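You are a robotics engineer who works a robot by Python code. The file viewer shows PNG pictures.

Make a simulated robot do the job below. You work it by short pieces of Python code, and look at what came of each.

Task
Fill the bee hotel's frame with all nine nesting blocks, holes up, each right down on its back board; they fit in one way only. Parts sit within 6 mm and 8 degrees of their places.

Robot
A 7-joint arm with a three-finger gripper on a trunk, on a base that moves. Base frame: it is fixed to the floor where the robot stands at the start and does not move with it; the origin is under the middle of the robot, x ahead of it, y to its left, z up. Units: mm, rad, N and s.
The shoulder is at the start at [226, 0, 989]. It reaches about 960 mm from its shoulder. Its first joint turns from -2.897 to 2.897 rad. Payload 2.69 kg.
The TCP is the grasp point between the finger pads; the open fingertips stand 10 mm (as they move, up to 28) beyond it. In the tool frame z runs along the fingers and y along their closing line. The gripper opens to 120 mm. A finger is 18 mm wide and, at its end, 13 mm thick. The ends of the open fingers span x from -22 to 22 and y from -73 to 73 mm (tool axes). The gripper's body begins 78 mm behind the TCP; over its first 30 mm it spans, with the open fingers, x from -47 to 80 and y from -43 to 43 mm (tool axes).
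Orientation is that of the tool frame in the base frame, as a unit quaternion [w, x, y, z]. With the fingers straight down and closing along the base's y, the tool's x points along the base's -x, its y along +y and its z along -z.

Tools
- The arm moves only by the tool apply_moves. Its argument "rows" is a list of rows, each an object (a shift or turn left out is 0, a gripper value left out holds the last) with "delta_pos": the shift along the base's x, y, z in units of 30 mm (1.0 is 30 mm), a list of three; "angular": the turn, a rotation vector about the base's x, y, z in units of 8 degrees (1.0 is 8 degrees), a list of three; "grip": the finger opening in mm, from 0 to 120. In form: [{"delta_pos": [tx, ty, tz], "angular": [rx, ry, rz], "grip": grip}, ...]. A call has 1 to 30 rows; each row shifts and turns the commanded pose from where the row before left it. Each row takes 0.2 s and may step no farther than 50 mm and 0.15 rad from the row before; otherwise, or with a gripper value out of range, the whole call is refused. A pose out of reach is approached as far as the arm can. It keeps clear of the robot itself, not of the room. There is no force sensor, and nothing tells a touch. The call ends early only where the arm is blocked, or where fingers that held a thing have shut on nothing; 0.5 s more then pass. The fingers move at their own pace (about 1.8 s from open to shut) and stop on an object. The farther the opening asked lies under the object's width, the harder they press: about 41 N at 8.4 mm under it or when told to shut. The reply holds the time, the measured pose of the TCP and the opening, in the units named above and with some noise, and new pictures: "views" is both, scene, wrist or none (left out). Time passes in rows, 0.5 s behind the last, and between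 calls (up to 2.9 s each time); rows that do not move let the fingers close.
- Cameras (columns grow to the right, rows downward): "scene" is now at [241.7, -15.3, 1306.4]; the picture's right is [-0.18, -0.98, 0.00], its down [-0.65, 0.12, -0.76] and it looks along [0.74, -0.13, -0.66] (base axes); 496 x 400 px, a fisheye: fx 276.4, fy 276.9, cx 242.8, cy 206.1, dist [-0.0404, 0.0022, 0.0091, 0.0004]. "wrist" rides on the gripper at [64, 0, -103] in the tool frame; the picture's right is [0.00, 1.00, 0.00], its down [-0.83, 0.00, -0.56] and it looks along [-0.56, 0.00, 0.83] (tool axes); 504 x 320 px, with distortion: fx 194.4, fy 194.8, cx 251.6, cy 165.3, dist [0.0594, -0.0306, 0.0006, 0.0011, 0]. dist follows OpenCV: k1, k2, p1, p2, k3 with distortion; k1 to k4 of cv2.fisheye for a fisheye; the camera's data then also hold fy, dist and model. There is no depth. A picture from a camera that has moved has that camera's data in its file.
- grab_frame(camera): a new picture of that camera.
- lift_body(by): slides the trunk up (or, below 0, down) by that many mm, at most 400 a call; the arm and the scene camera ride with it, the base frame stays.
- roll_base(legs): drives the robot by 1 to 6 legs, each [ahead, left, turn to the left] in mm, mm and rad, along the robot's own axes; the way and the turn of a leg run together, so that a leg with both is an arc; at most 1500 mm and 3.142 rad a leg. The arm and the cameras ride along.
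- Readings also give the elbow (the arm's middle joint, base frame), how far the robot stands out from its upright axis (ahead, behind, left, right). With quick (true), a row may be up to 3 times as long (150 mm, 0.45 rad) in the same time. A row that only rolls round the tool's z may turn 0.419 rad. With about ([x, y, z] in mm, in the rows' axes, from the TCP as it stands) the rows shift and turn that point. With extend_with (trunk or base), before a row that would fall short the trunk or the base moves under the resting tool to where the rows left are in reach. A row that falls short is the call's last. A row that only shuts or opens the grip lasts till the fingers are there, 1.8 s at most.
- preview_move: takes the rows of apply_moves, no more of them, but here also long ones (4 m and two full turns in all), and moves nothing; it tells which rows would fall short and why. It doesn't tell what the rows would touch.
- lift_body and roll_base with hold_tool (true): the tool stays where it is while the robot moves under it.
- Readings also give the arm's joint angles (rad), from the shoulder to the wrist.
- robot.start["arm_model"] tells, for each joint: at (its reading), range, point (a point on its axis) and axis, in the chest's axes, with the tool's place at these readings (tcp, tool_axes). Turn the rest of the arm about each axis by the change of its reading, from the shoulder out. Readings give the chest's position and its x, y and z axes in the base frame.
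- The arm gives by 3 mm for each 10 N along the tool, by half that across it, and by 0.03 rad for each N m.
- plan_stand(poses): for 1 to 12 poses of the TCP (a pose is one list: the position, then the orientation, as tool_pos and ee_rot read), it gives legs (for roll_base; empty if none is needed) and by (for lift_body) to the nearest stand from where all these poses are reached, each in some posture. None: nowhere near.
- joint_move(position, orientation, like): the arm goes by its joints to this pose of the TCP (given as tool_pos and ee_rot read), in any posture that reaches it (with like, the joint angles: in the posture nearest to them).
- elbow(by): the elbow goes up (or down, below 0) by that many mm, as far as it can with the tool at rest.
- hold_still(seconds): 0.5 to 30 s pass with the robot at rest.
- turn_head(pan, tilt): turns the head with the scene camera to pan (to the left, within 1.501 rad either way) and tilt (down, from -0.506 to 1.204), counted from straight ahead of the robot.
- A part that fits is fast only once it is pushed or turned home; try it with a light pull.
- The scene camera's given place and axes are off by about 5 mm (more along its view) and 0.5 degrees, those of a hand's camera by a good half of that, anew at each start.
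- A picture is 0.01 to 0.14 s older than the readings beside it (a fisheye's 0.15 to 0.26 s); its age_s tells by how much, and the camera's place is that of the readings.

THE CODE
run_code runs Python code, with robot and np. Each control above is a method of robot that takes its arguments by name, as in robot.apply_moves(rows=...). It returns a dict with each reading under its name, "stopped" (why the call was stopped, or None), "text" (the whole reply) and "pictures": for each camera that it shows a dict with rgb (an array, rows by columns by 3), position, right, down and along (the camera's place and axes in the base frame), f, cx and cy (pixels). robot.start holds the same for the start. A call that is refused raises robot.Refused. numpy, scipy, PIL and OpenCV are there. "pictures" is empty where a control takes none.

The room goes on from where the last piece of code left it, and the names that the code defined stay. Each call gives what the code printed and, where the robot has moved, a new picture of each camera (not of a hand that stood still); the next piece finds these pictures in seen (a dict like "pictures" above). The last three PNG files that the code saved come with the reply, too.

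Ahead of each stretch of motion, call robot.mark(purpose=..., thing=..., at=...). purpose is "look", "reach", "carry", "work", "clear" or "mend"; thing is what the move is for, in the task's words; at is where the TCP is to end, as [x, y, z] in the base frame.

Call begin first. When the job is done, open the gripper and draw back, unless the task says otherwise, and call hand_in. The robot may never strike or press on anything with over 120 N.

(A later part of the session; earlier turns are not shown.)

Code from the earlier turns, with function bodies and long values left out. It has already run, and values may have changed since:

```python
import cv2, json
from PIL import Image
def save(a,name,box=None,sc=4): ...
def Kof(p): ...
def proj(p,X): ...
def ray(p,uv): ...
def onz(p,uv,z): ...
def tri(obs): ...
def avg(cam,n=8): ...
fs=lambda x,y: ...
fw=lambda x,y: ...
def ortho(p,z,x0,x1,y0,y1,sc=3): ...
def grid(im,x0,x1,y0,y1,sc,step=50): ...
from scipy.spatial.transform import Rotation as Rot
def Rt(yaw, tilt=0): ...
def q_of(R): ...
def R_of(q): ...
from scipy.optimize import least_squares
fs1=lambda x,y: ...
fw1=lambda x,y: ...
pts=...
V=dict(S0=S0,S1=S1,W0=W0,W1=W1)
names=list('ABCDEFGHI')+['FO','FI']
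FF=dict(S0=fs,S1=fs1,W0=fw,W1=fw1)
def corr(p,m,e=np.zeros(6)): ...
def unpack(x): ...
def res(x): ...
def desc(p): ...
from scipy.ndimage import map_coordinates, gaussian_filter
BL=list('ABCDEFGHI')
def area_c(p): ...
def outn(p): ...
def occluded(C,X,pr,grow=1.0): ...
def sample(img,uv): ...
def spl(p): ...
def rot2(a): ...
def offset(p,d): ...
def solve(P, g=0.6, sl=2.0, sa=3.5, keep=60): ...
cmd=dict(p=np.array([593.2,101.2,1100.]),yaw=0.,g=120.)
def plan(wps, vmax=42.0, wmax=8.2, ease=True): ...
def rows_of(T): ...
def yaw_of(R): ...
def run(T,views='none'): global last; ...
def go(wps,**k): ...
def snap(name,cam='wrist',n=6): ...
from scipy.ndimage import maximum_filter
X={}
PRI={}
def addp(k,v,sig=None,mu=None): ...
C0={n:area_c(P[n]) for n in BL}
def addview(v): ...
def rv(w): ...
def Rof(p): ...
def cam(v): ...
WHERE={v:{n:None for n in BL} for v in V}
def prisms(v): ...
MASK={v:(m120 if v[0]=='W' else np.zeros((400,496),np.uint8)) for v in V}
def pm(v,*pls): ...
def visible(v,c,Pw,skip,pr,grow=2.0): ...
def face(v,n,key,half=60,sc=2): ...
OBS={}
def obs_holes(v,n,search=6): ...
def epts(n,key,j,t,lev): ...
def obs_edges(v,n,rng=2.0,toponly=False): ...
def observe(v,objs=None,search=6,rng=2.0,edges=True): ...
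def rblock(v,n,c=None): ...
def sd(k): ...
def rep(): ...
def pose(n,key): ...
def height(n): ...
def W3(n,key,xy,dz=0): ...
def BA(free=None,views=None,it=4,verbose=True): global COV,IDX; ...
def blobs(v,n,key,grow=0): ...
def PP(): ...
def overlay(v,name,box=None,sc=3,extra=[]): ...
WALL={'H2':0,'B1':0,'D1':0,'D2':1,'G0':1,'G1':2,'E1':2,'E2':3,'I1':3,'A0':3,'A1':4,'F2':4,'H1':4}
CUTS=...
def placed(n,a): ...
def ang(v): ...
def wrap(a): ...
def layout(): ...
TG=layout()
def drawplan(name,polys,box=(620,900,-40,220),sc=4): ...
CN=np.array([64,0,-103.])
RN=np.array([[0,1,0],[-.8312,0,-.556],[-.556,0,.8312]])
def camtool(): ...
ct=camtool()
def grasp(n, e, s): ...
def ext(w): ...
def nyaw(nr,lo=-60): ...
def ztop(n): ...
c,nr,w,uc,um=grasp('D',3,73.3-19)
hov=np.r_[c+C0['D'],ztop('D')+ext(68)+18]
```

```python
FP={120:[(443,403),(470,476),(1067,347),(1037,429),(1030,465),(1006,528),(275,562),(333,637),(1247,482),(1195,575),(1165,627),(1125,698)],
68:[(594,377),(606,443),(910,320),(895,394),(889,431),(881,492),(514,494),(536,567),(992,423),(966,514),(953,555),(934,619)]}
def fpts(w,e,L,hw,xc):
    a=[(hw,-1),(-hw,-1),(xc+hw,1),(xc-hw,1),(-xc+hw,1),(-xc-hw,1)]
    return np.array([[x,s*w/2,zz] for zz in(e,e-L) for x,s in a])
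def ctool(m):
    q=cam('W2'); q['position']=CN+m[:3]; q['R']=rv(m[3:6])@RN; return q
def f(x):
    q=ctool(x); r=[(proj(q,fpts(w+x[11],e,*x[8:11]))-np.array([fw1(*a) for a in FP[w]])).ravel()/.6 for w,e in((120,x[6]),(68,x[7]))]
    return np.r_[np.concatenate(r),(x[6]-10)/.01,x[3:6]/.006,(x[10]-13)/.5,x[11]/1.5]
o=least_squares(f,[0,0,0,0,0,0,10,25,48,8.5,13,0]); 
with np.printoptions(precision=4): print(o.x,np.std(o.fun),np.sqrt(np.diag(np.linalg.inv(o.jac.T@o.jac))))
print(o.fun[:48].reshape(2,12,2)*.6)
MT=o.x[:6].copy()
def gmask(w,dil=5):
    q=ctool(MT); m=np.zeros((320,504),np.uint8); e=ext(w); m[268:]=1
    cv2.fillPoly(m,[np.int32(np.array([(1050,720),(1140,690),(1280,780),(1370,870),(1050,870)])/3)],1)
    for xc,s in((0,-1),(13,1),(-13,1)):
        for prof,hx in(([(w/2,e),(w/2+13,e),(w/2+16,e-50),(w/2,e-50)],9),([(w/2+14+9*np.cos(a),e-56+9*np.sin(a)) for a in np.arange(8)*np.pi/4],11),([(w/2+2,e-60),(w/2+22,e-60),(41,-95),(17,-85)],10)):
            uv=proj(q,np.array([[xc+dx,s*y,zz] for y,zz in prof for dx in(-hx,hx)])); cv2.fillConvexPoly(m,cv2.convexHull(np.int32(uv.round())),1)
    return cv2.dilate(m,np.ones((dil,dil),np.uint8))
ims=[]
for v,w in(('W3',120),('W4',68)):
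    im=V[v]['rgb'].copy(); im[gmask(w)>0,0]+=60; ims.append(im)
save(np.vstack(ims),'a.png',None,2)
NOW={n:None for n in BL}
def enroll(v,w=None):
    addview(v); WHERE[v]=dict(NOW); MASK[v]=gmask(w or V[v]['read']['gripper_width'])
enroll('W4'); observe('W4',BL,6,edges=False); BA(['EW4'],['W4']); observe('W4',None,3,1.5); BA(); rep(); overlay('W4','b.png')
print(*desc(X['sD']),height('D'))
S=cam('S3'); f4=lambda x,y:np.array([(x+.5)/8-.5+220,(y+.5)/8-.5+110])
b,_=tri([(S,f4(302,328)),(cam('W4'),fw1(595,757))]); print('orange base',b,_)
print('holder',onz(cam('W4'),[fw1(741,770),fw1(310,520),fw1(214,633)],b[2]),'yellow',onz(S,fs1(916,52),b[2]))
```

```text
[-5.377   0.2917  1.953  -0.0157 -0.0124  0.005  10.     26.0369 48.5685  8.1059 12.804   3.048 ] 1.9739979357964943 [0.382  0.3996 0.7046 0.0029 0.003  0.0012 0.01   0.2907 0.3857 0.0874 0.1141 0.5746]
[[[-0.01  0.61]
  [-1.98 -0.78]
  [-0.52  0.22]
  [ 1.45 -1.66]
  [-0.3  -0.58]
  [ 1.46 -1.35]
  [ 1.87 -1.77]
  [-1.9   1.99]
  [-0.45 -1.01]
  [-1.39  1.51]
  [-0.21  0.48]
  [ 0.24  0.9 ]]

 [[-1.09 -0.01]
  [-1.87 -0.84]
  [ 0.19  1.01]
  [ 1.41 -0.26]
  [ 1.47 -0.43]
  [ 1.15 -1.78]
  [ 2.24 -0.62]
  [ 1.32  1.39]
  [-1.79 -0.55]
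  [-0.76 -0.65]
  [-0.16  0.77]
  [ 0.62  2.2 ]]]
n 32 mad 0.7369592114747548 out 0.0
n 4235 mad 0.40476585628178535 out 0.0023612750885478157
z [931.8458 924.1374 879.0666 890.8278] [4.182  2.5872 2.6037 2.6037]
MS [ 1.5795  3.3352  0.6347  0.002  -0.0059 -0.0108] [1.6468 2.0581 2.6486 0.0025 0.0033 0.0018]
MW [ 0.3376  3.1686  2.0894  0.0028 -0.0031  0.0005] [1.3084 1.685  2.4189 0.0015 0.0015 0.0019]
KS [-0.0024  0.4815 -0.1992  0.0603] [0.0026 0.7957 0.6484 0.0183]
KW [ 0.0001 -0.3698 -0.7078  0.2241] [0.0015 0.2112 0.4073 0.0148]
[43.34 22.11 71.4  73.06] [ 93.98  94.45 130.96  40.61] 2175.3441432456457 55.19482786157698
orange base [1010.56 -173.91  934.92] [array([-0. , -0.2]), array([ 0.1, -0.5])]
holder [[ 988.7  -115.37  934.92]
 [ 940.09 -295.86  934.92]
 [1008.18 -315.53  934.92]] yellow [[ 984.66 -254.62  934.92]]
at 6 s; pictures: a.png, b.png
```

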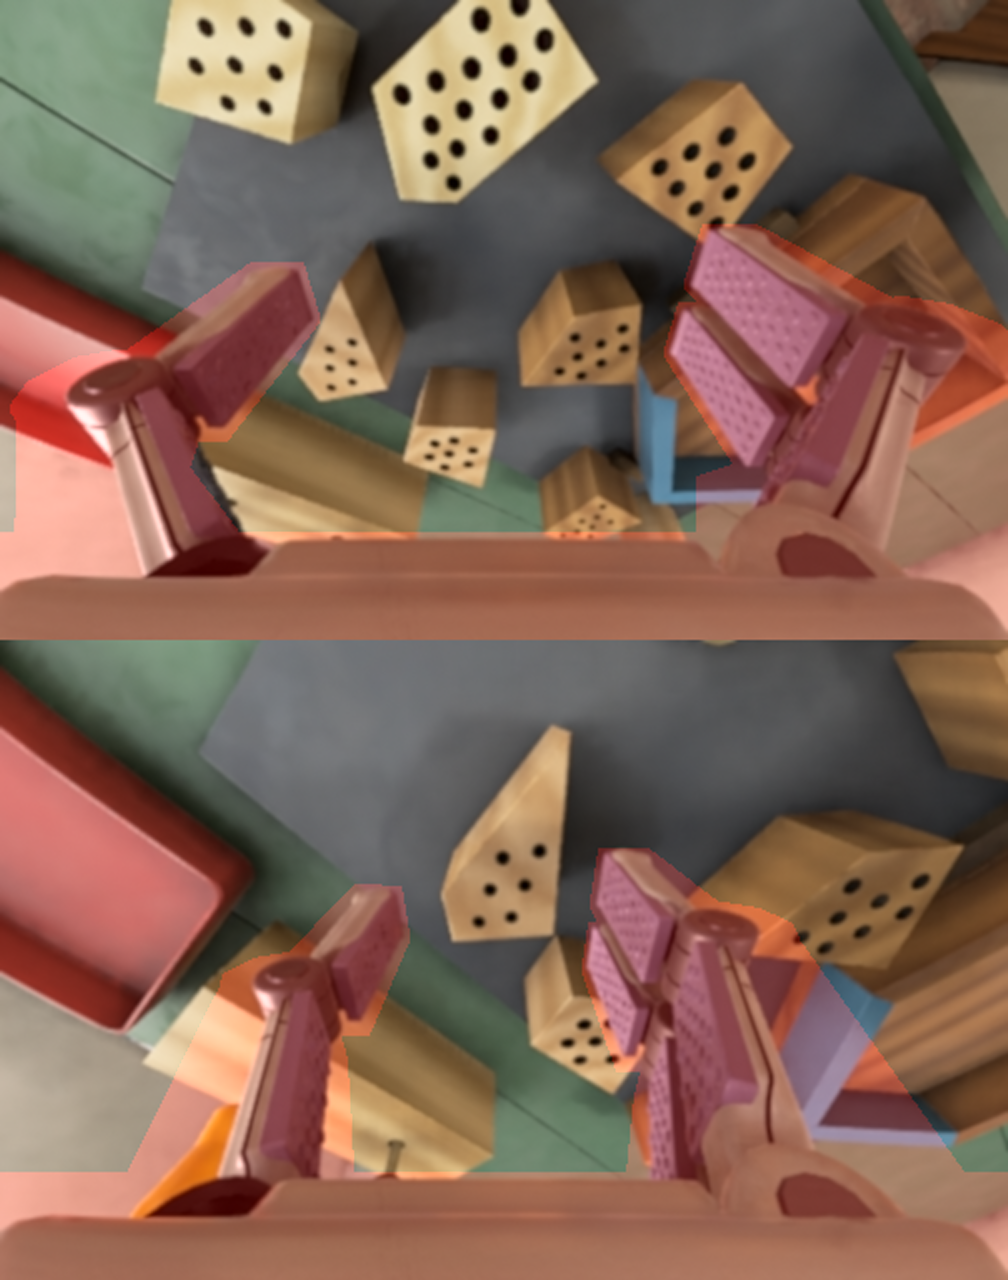

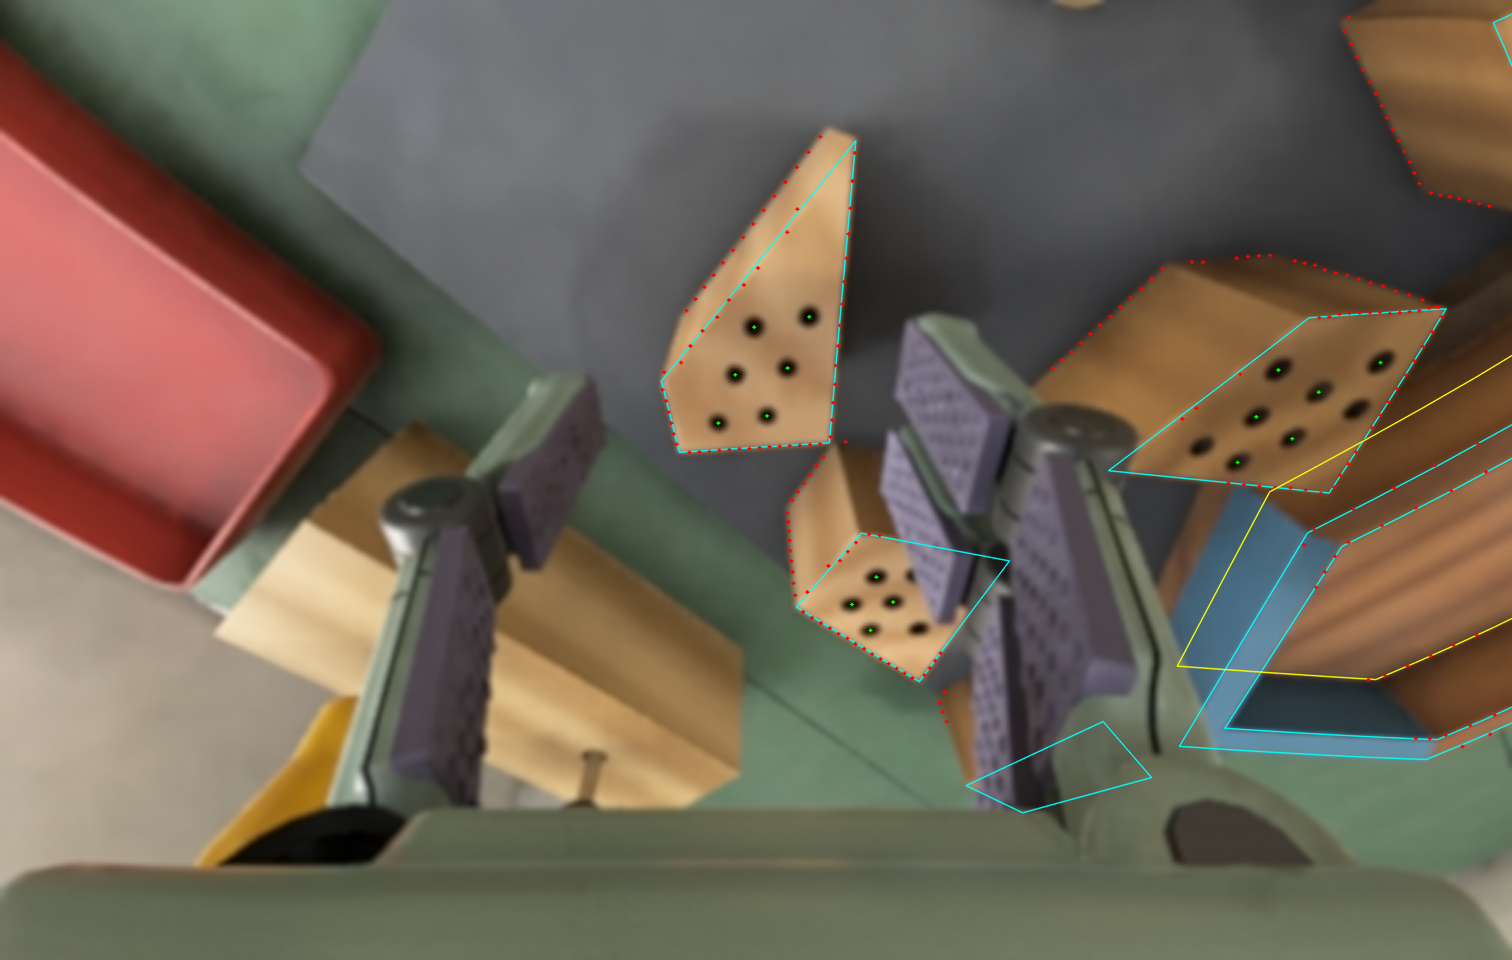

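```python
V['W0']['read']={k:robot.start[k] for k in('tool_pos','ee_rot','gripper_width')}; V['W1']['read']=dict(tool_pos=[593.4,101.5,1099.6],ee_rot=[0,0,1,-.001],gripper_width=120)
def handeye():
    global GP,GR,HP,HR
    ws=[v for v in V if v[0]=='W']; ps=[];Rs=[]
    for v in ws:
        R=R_of(V[v]['read']['ee_rot']); ps.append(R.T@(V[v]['position']-V[v]['read']['tool_pos'])); Rs.append(Rof(V[v])@R)
    GP=np.mean(ps,0); GR=Rot.from_matrix(Rs).mean().as_matrix(); m=X['MW']
    HP=GP+m[:3]@GR; HR=rv(m[3:])@GR
    return np.std(ps,0)
print(handeye(),GP,HP)
def ctool2(p):
    q=cam('W2'); q['position']=np.array(p[:3]); q['R']=HR; return q
def fitfing():
    def f(x):
        q=ctool2(x); r=[(proj(q,fpts(w+x[5],e,48,x[4],13))-np.array([fw1(*a) for a in FP[w]]))[:6].ravel()/.6 for w,e in((120,10),(68,x[3]))]
        return np.r_[np.concatenate(r),x[5]/1.5]
    o=least_squares(f,[64,0,-103,25,8.5,0]); print(o.x,np.std(o.fun)); return o.x
xf=fitfing()
def toolpose(v,hp=None):
    c=cam(v); R=c['R'].T@HR; return c['position']-R@(HP if hp is None else hp),R
for hp in(HP,xf[:3]):
    t,R=toolpose('W4',hp); print(t,yaw_of(R),R[:,2]); print((W3('D',None,X['sD'])-t)@R)
# fingertips by both cameras
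for a,b in [((525,668),(975,322)),((552,655),(910,320)),((668,532),(594,377)),((634,517),(606,443))]:
    print(tri([(S,f4(*a)),(cam('W4'),fw1(*b))]))
```

```text
[0.56 0.89 1.04] [  65.     -0.9  -104.57] [  61.21   -0.55 -104.6 ]
[ 60.08   1.21 -97.9   25.48   8.58   0.03] 0.860395377340149
[ 830.95 -204.88  977.05] 30.992400997034338 [-0.  0. -1.]
[[-19.86  21.61  42.86]
 [-23.03 -21.61  42.64]
 [ -1.17 -24.94  42.66]
 [ 53.21  21.33  42.99]]
[ 830.91 -206.99  983.74] 30.992400997034338 [-0.  0. -1.]
[[-20.99  23.36  49.55]
 [-24.16 -19.86  49.33]
 [ -2.3  -23.18  49.35]
 [ 52.08  23.09  49.69]]
(array([ 787.45, -178.33,  961.39]), [array([-0.2, -0.1]), array([-0.2, -0.8])])
(array([ 794.54, -188.5 ,  958.34]), [array([-0.1, -0. ]), array([-0.1, -0.2])])
(array([ 842.11, -239.82,  957.25]), [array([0.4, 0.2]), array([0.6, 1.2])])
(array([ 855.39, -232.51,  955.71]), [array([-0.5, -0.4]), array([-0.6, -2. ])])
at 6 s; pictures: none, as the robot has not moved
```

```python
FT=xf[:3].copy()
def ext(w): return 28-61+np.sqrt(61**2-(w/2+16-32.7)**2)
def ctool(m): return ctool2(FT)
def mark(purpose,thing,at): robot.mark(purpose=purpose,thing=thing,at=[round(float(x),1) for x in at])
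NAME=dict(D='nesting block for the left eave',E='nesting block for the right eave',G='nesting block for the roof peak',B='nesting block for the middle left',H='nesting block for the bottom left',A='nesting block for the bottom right',F='nesting block for the bottom middle',I='nesting block for the middle right',C='nesting block for the centre')
def hold(T,k=1,g=None):
    a=np.repeat(T[-1:],k,0)
    if g is not None: a[:,4]=g
    return np.r_[T,a]
p=cmd['p']+[0.5,0,-37.7]
mark('reach',NAME['D'],p)
T=plan([(p,cmd['yaw'],60)],vmax=20); T=hold(T,1,39)
r=run(T)
snap('W5');snap('S5','scene'); save(V['W5']['rgb'],'a.png',None,3); save(V['S5']['rgb'],'b.png',(220,110,360,240),8)
```

```text
t 7.7 cmd [ 832.88 -205.31  939.66   31.21   39.  ] err [-1.68  0.21 -1.06] rot err deg [ 0.11  0.03 -0.11] w 46.4 q [-0.464, 1.936, 1.424, 1.642, 1.196, 1.684, 1.372] elb [678.2, 119.5, 1122.2] chest z 987.0
at 8 s; pictures: scene, wrist, a.png, b.png
```

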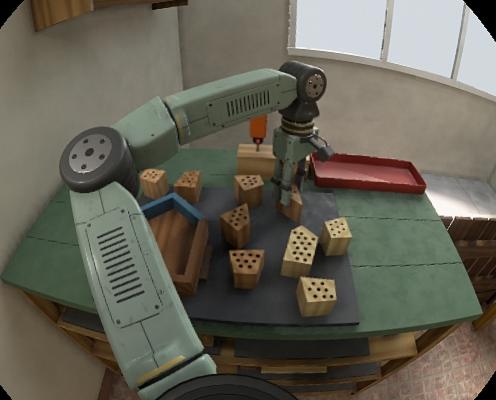

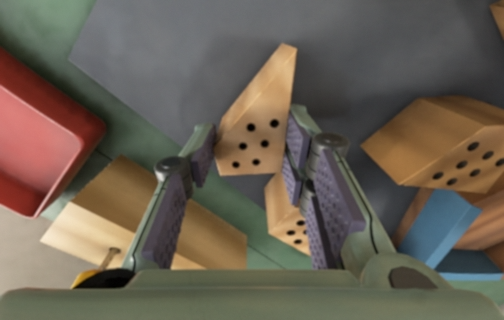

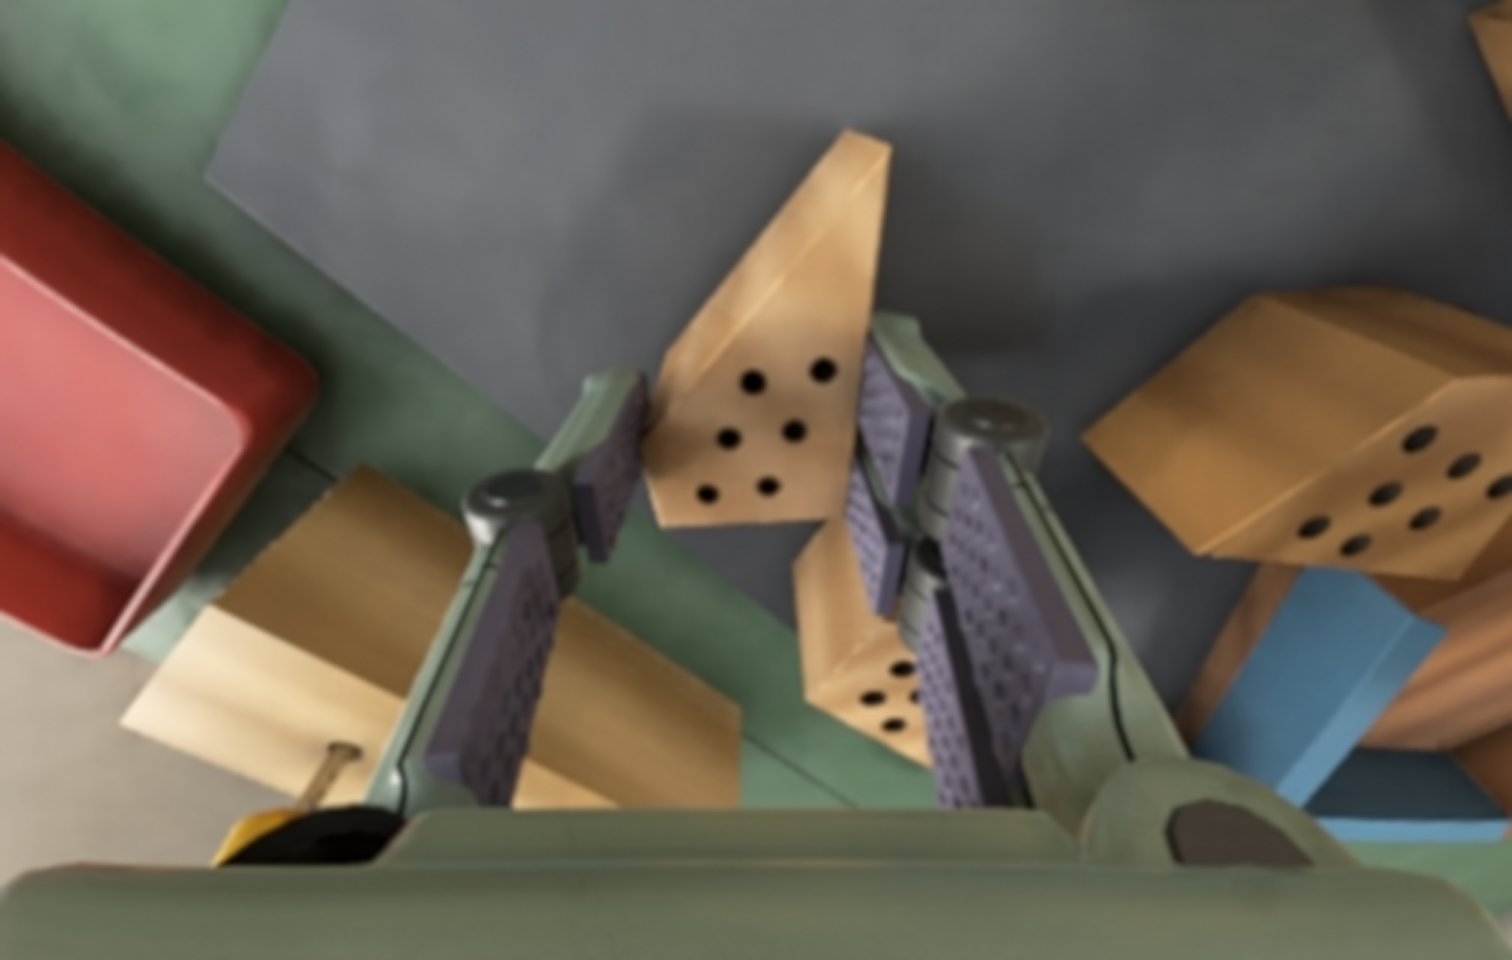

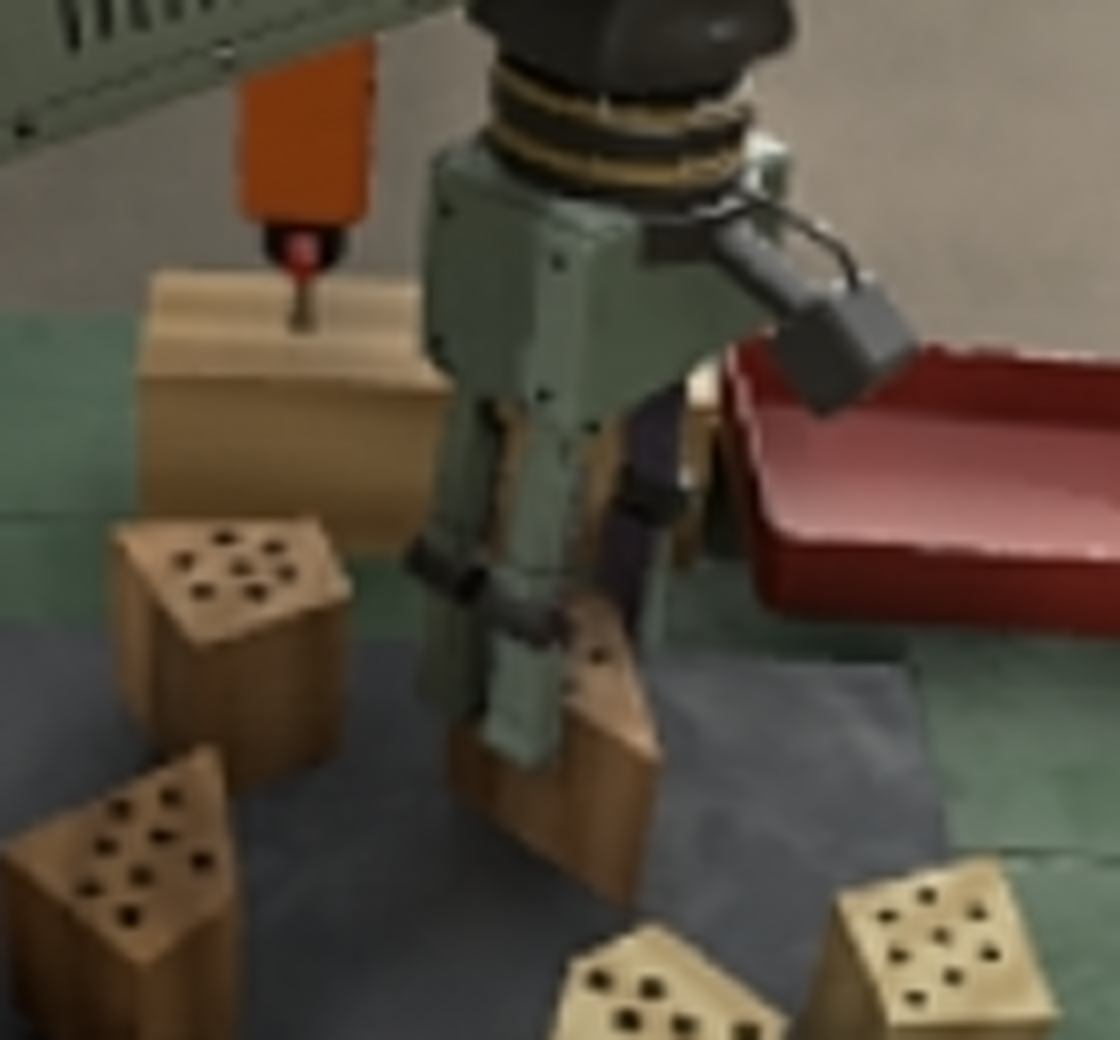

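```python
def pose_vec(R,t):
    th=np.arctan2(R[1,0]-R[0,1],R[0,0]+R[1,1]); w=Rot.from_matrix(R@rv([0,0,-th])).as_rotvec(); return np.r_[t,w[0],w[1],th]
def localize(v,skip=''):
    objs=[n for n in names if n not in list(skip)]
    observe(v,[n for n in objs if len(n)==1],7,edges=False)
    if any((v,n) in OBS for n in objs): BA(['E'+v],[v],6,False)
    for rng in(3,2,1.5):
        observe(v,objs,3,rng); BA(['E'+v],[v],4,False)
def fitblock(v,n,key,search=7):
    observe(v,[n],search,edges=False)
    if (v,n) in OBS: BA([key],[v],8,False)
    for rng in(2.5,1.5):
        observe(v,[n],3,rng); BA([key],[v],4,False)
INH={}
def held(v,n,first=False):
    # picture with block n in the hand
    key='g'+v; NOW[n]='x'; enroll(v); localize(v,n); t,R=toolpose(v)
    if first: Rb,tb=pose(n,None)
    else: Rb,tb=R@INH[n][0],t+R@INH[n][1]
    addp(key,pose_vec(Rb,tb),[5,5,3,.03,.03,.1]); NOW[n]=key; WHERE[v][n]=key; fitblock(v,n,key); observe(v,None,3,1.5)
    PRI[key][0][[0,1,2,5]]=X[key][[0,1,2,5]]
    BA(it=3); handeye(); t,R=toolpose(v); Rb,tb=pose(n,key); old=INH.get(n); INH[n]=(R.T@Rb,R.T@(tb-t))
    print(v,'E',X['E'+v]*[1,1,1,57.3,57.3,57.3],'tool-cmd',t-V[v]['cmd']['p'],round(np.degrees(wrap(np.radians(yaw_of(R)-V[v]['cmd']['yaw']))),2))
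    print(n,'pose',X[key]*[1,1,1,57.3,57.3,57.3],'bottom',round(tb[2]-height(n),1),'in hand',INH[n][1],'depth',round(ext(V[v]['read']['gripper_width'])-(INH[n][1]-HP+FT)[2],1))
    if old: print('slip',INH[n][1]-old[1],np.degrees(Rot.from_matrix(INH[n][0]@old[0].T).as_rotvec()))
def tool_for(v,n,a,zb):
    # command that brings held block n to planar pose a with its underside at zb, from picture v
    b=X['g'+v]; t,R=toolpose(v); c=V[v]['cmd']; d=a[2]-b[5]
    d=wrap(d) if abs(wrap(d))<.5 else d
    return c['p']+np.r_[a[:2]+rot2(d)@(t[:2]-b[:2])-t[:2],zb+height(n)-b[2]],c['yaw']+np.degrees(d)
def sep(p,q): return max(((q@outn(p).T)-(outn(p)*p).sum(1)).min(0).max(),((p@outn(q).T)-(outn(q)*q).sum(1)).min(0).max())
def world(skip=''):
    WHERE['now']={n:('x' if n in skip else NOW[n]) for n in BL}; o=prisms('now')
    o['holder']=(np.array([[989,-115],[1057,-134],[1008,-316],[940,-296.]]),870,938)
    for k,c in(('orange',(1010,-174)),('yellow',(985,-255))): o[k]=(np.array(c)+np.array([[1,1],[1,-1],[-1,-1],[-1,1.]])*22,870,1100)
    return o
def bodies(s,n=None):
    R=Rt(s[3]); t=s[:3]; tf=t+R@(HP-FT); w=s[4]; out={}
    if n:
        Rb,tb=R@INH[n][0],t+R@INH[n][1]; out['block']=((np.c_[X['s'+n],np.zeros(len(X['s'+n]))]@Rb.T+tb)[:,:2],tb[2]-height(n),tb[2]); w=max(w,last['gripper_width'])
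    box=lambda x0,x1,y0,y1:(np.array([[x0,y0,0],[x1,y0,0],[x1,y1,0],[x0,y1,0]])@R.T+tf)[:,:2]
    out['pair']=(box(-22,22,w/2,w/2+16),tf[2]-ext(w),tf[2]+78); out['thumb']=(box(-9,9,-w/2-16,-w/2),tf[2]-ext(w),tf[2]+78); out['body']=(box(-50,85,-48,48),t[2]+78,t[2]+280)
    return out
def clear(T,n=None,skip='',top=5):
    Wd=world(skip+(n or '')); res={}
    for u in np.arange(0,len(T)-1+1e-6,.2):
        s=np.array([np.interp(u,np.arange(len(T)),T[:,k]) for k in range(5)])
        for a,(p,z0,z1) in bodies(s,n).items():
            for b,(q,y0,y1) in Wd.items():
                if z0-y1>40 or np.linalg.norm(p.mean(0)-q.mean(0))>220: continue
                d=max(sep(p,q),z0-y1)
                if d<res.get((a,b),(99,))[0]: res[a,b]=(round(float(d),1),round(float(u),1))
    o=sorted(res.items(),key=lambda k:k[1])[:top]; print('clear',o); return o[0][1][0] if o else 99
def arc(p1,y1,g1,zc,r0=30,r1=25,g0=None):
    # up, across and down with rounded corners; turn and grip change on the way across
    p0=cmd['p']; y0=cmd['yaw']; g0=cmd['g'] if g0 is None else g0; d=p1[:2]-p0[:2]; L=np.linalg.norm(d); w=[]
    a0=max(0,min(r0,zc-p0[2])); a1=max(0,min(r1,zc-p1[2])); l0=min(r0,L/3); l1=min(r1,L/3)
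    S=[(l0*(1-np.cos(t)),zc-a0+a0*np.sin(t)) for t in np.linspace(0,np.pi/2,5)]+[(L-l1+l1*np.sin(t),zc-a1+a1*np.cos(t)) for t in np.linspace(0,np.pi/2,5)]+[(L,p1[2])]
    return [(np.r_[p0[:2]+d*s/L,zz],y0+(y1-y0)*s/L,g0+(g1-g0)*s/L) for s,zz in S]
def axes():
    fn=outn(X['sFI']); return -fn[4],fn[0]
def gaps(n,a):
    p=placed(n,a); return {k:round(float(sep(p,q[0])),2) for k,q in world(n).items() if sep(p,q[0])<14}
held('W5','D',True); rep(); TG=layout()
up,lf=axes(); a=TG['D']+np.r_[-4*up-4*lf,0]; print(gaps('D',a))
p,y=tool_for('W5','D',a,X['z'][1]+9); zc=tool_for('W5','D',a,958)[0][2]
T=plan(arc(p,y,39,zc)); print(len(T),p,y)
pv=robot.preview_move(rows=rows_of(T))['text'];print(pv)
if clear(T,'D')>7 and 'every row' in pv:
    mark('carry',NAME['D'],p); run(T); snap('W6'); held('W6','D'); rep(); overlay('W6','a.png')
```

```text
n 4414 mad 0.41178419215991297 out 0.0022655188038060714
W5 E [ 0.11  0.61 -0.3  -0.01 -0.02  0.  ] tool-cmd [-1.07  0.29 -0.57] -0.02
D pose [ 827.77 -205.18  934.58    0.35    0.6     0.07] bottom 879.4 in hand [3.55 1.95 4.51] depth 16.4
z [931.8103 924.1678 878.9804 890.8331] [3.8375 1.9643 1.9752 1.9791]
MS [ 1.4783  3.1368  0.6937  0.002  -0.006  -0.0114] [1.6364 1.6863 2.4017 0.0025 0.0033 0.0017]
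MW [ 0.3732  3.4002  2.3858  0.0027 -0.003  -0.0001] [1.2885 1.4456 1.9625 0.0015 0.0014 0.0018]
KS [-0.0022  0.4551 -0.2145  0.0641] [0.0026 0.7953 0.6481 0.0182]
KW [-0.0002 -0.3886 -0.7449  0.2308] [0.0014 0.2035 0.4001 0.0142]
gap [1.31 1.09] rms 0.21185403366764666 0.9745539002516882
{'w0': 5.01, 'w1': 6.71}
19 [809.41 117.74 993.45] 156.27842109859927
every row is in reach
clear [(('block', 'w1'), (9.6, 18.0)), (('block', 'w0'), (9.6, 18.0)), (('block', 'C'), (19.2, 3.0)), (('block', 'E'), (22.4, 11.0)), (('block', 'w2'), (23.3, 17.4))]
t 11.8 cmd [809.41 117.74 993.45 156.28  39.  ] err [-0.31 -0.74 -1.15] rot err deg [-0.02 -0.11  0.18] w 46.4 q [-1.239, 2.005, 1.29, 1.744, 1.087, 1.745, -0.199] elb [502.6, 291.6, 1149.1] chest z 987.5
n 4727 mad 0.4246304346514328 out 0.0025386079966151893
W6 E [-0.21 -0.42  0.88 -0.1  -0.11 -0.12] tool-cmd [-0.09 -0.45 -0.64] 0.11
D pose [811.9  113.8  988.38  -1.27  -0.75 125.39] bottom 933.2 in hand [3.74 2.17 4.45] depth 16.4
slip [ 0.19  0.22 -0.06] [-0.33  0.51 -0.1 ]
z [931.7738 924.0789 878.9941 890.6742] [3.6905 1.648  1.6644 1.6646]
MS [-0.426   3.1763  0.9526  0.0024 -0.007  -0.0113] [0.9798 1.3614 1.9219 0.0025 0.0032 0.0016]
MW [ 1.8775  3.8554  2.5028  0.0027 -0.002  -0.0009] [0.58   1.0032 1.4579 0.0013 0.0013 0.0016]
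KS [-0.0029  0.4713 -0.2246  0.0662] [0.0024 0.7913 0.6448 0.0175]
KW [ 0.0001 -0.5237 -0.5297  0.2297] [0.0012 0.1673 0.3541 0.0125]
at 12 s; pictures: scene, wrist, a.png
```

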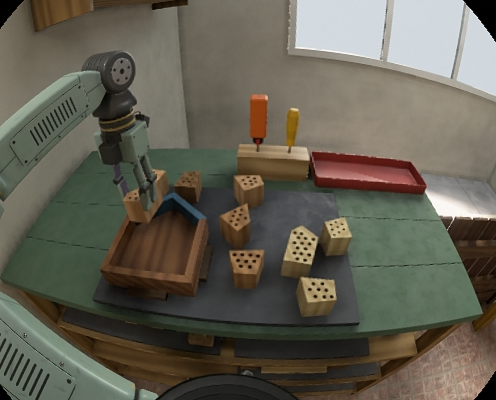

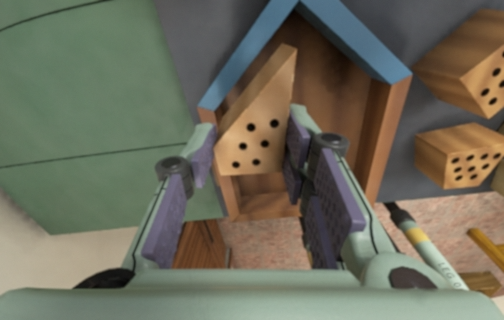

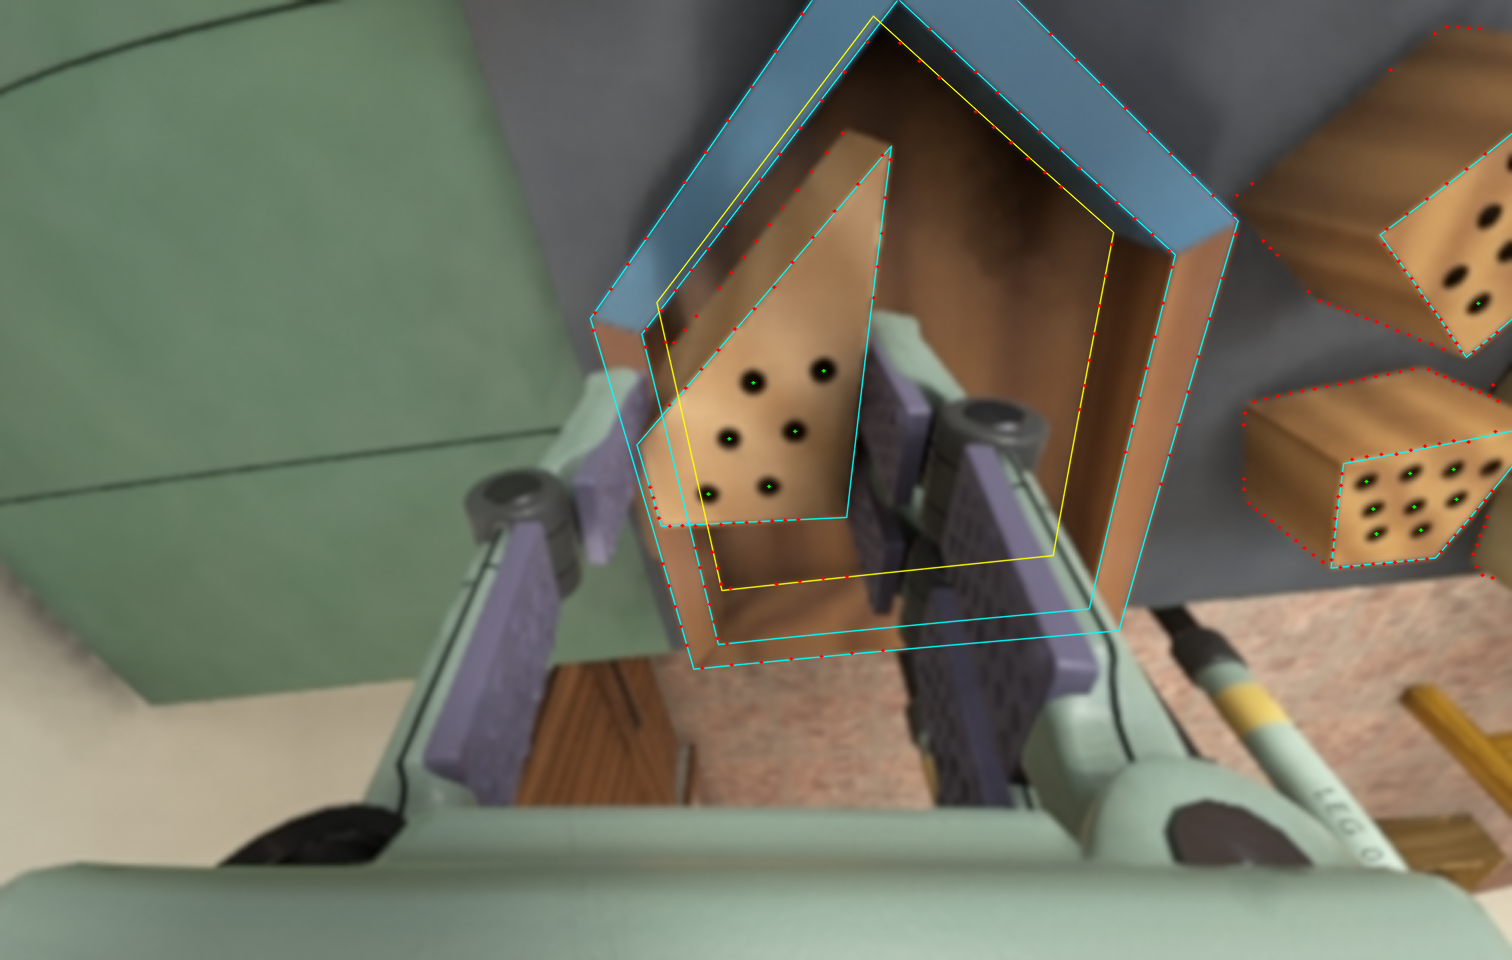

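```python
def edge_line(k):
    # inward-blocking line: returns normal pointing from the new block toward k, and offset
    if k[0]=='w':
        F=X['sFI']; j=int(k[1]); nr=outn(F)[j]; return nr,nr@F[j]
    p=W3(k[0],NOW[k[0]],X['s'+k[0]])[:,:2]; j=int(k[1]); nr=-outn(p)[j]; return nr,nr@p[j]
def snug(n,want,a0=None):
    a=(TG[n] if a0 is None else a0).copy(); Wd=world(n)
    o=least_squares(lambda x:np.r_[[sep(placed(n,np.r_[x,a[2]]),Wd[k][0])-g for k,g in want.items()],(x-a[:2])*.003],a[:2]); return np.r_[o.x,a[2]]
def planar(key): return X[key][[0,1,5]]
PRI['gW6'][0][3:5]=0;PRI['gW6'][1][3:5]=.008;PRI['gW5'][1][3:5]=.008; BA(); handeye(); print(X['gW6']*[1,1,1,57,57,57])
TG=layout()
a=snug('D',dict(w0=0,w1=0)); print(a,TG['D'],gaps('D',a),gaps('D',planar('gW6')))
zb=X['z'][3]
a0=snug('D',dict(w0=4,w1=4.5))
W=[(*tool_for('W6','D',a0,zb+4),39),(*tool_for('W6','D',a,zb+1.5),39),(*tool_for('W6','D',a,zb-.2),39)]
T=plan(W[:1],vmax=16)
def more(T,wps): return np.r_[T,[[*p,y,g] for p,y,g in wps]]
T=more(T,[(W[0][0]*.4+W[1][0]*.6,W[1][1],39)]+W[1:]); print(T); clear(T,'D')
mark('carry',NAME['D'],T[-1,:3]); run(T); snap('W7'); held('W7','D'); print(gaps('D',planar('gW7')),X['z']); overlay('W7','a.png')
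```

```text
n 4727 mad 0.42556807126222074 out 0.0025386079966151893
[811.75 113.84 988.19  -0.51  -0.45 124.55]
gap [1.28 1.09] rms 0.21137884098949708 1.0093268263542974
[817.53 120.73   2.18] [816.72 119.99   2.18] {'w0': 0.0, 'w1': 0.0} {'w0': 8.19, 'w1': 7.99}
[[809.41 117.74 993.45 156.28  39.  ]
 [809.83 118.4  986.68 156.24  39.  ]
 [810.58 119.59 974.37 156.17  39.  ]
 [811.33 120.79 962.07 156.1   39.  ]
 [811.74 121.45 955.3  156.06  39.  ]
 [813.82 123.36 953.8  156.06  39.  ]
 [815.21 124.64 952.8  156.06  39.  ]
 [815.21 124.64 951.1  156.06  39.  ]]
clear [(('block', 'w0'), (-0.4, 7.0)), (('block', 'w1'), (-0.4, 7.0)), (('thumb', 'w0'), (6.2, 7.0)), (('thumb', 'w1'), (6.2, 7.0)), (('pair', 'w1'), (20.4, 7.0))]
t 13.3 cmd [815.21 124.64 951.1  156.06  39.  ] err [-0.31  0.16  1.5 ] rot err deg [-0.11  0.02 -0.19] w 46.4 q [-1.243, 1.951, 1.347, 1.785, 1.147, 1.691, -0.19] elb [504.9, 305.4, 1129.3] chest z 988.3
n 4912 mad 0.4281231202610449 out 0.0028501628664495114
W7 E [ 0.66  0.52  1.72 -0.02 -0.06 -0.01] tool-cmd [-0.85 -1.13  1.48] -0.12
D pose [816.57 119.77 947.99  -0.78  -0.47 124.88] bottom 892.7 in hand [3.53 2.5  4.61] depth 15.8
slip [-0.2   0.33  0.16] [ 0.46 -0.37  0.06]
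{'w0': 0.6, 'w1': 0.53} [931.89 924.16 879.05 890.67]
at 13 s; pictures: scene, wrist, a.png
```

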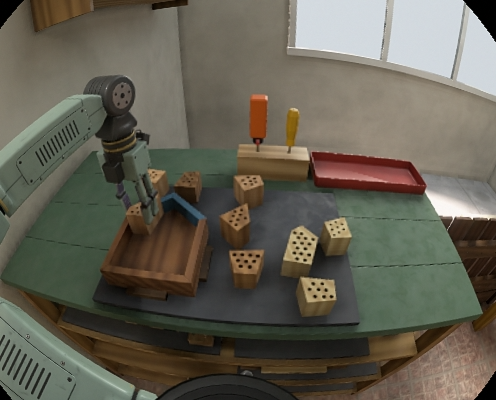

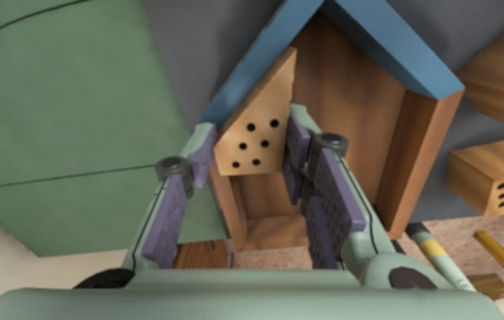

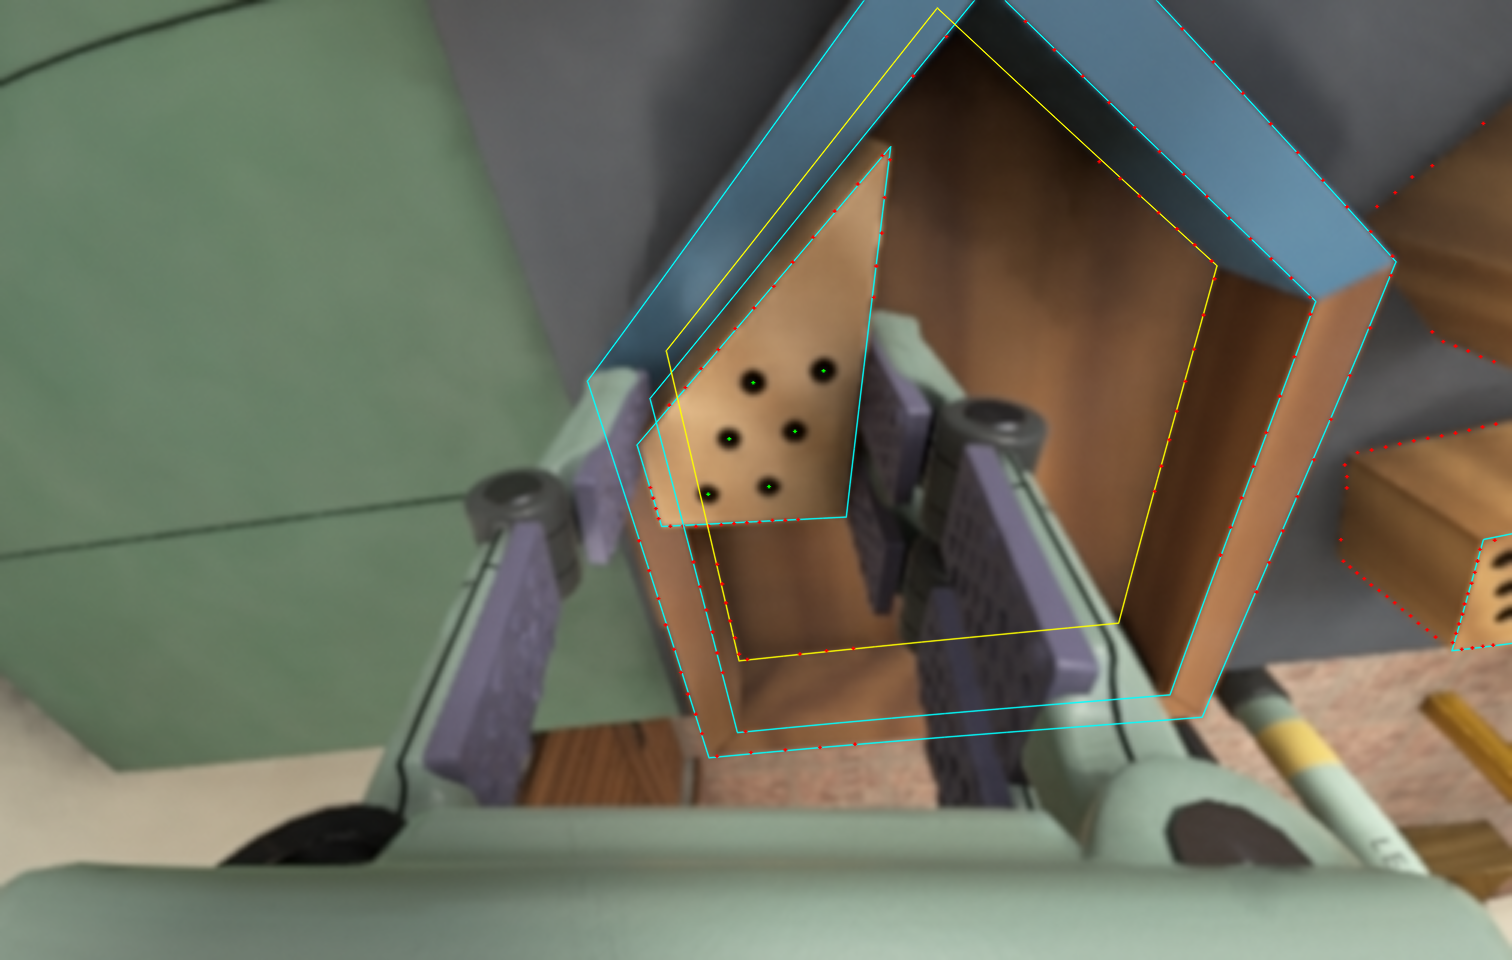

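```python
p=cmd['p']+[.7,.7,-2.6]
mark('carry',NAME['D'],p); go([(p,cmd['yaw'],39)],ease=False); snap('W8'); held('W8','D'); print(gaps('D',planar('gW8')),X['z'])
print(OBS['W8','D'][0][1]-OBS['W7','D'][0][1],OBS['W7','D'][0][1]-OBS['W6','D'][0][1])
```

```text
t 13.7 cmd [815.91 125.34 948.5  156.06  39.  ] err [-0.81 -0.44  4.1 ] rot err deg [-0.09  0.14 -0.19] w 46.4 q [-1.239, 1.951, 1.351, 1.78, 1.147, 1.693, -0.188] elb [507.8, 299.0, 1129.2] chest z 988.4
n 5093 mad 0.42789456147612936 out 0.0029452189279403104
W8 E [ 0.96 -0.38 -0.29 -0.11 -0.03  0.02] tool-cmd [-1.63 -1.49  4.15] -0.13
D pose [816.28 120.06 948.03  -0.71  -0.3  124.85] bottom 892.7 in hand [3.37 2.63 4.63] depth 15.7
slip [-0.17  0.13  0.02] [ 0.02 -0.05  0.02]
{'w0': 0.58, 'w1': 0.38} [931.91 924.2  879.05 890.69]
[[ 0.01  0.02]
 [ 0.01 -0.01]
 [ 0.   -0.01]
 [ 0.03 -0.01]
 [ 0.02 -0.  ]
 [ 0.01 -0.01]] [[-0.    0.  ]
 [ 0.02 -0.  ]
 [ 0.02  0.  ]
 [ 0.01  0.02]
 [ 0.01  0.02]
 [ 0.    0.01]]
at 14 s; pictures: scene, wrist
```

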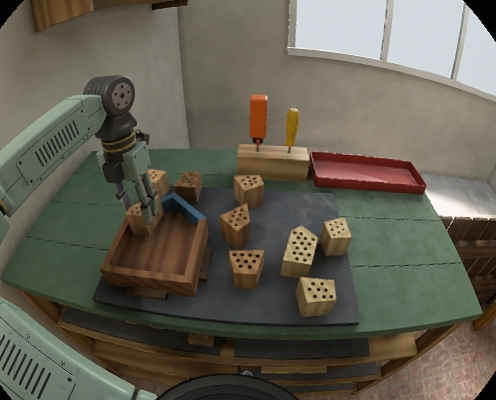

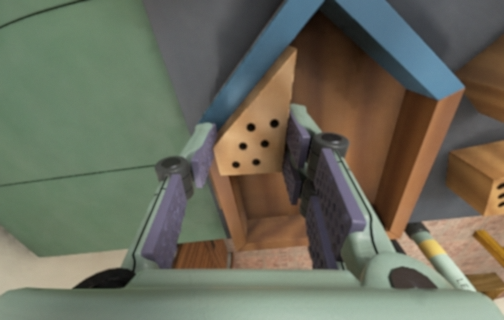

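```python
mark('clear',NAME['D'],cmd['p'])
T=np.array([[*cmd['p'],cmd['yaw'],39],[*cmd['p'],cmd['yaw'],56]]); run(T); snap('W9')
def put(v,n,gkey):
    key='p'+n; b=X[gkey]; NOW[n]='x'; enroll(v); localize(v,n)
    addp(key,[b[0],b[1],b[2],0,0,b[5]],[5,5,5,.003,.003,.1]); NOW[n]=key; WHERE[v][n]=key; fitblock(v,n,key); observe(v,None,3,1.5); BA(it=3); handeye()
    t,R=toolpose(v); print('tool',t,'tool-cmd',t-V[v]['cmd']['p'])
    print(n,'pose',X[key]*[1,1,1,57.3,57.3,57.3],'bottom',round(X[key][2]-height(n),1),gaps(n,planar(key)))
put('W9','D','gW8'); overlay('W9','a.png'); print(toolpose('W8')[0],X['gW8'])
```

```text
t 14.3 cmd [815.91 125.34 948.5  156.06  56.  ] err [ 0.69 -1.04 -0.7 ] rot err deg [-0.2   0.16 -0.08] w 56.6 q [-1.239, 1.946, 1.358, 1.784, 1.154, 1.688, -0.188] elb [506.7, 302.6, 1126.9] chest z 988.0
n 5279 mad 0.4312249502844224 out 0.0028414472437961733
tool [815.6  124.66 947.59] tool-cmd [-0.3  -0.67 -0.91]
D pose [816.17 120.04 947.83  -0.05  -0.03 124.83] bottom 892.5 {'w0': 0.65, 'w1': 0.42}
[814.39 123.78 952.63] [816.25 120.03 947.99  -0.01  -0.     2.18]
at 14 s; pictures: scene, wrist, a.png
```

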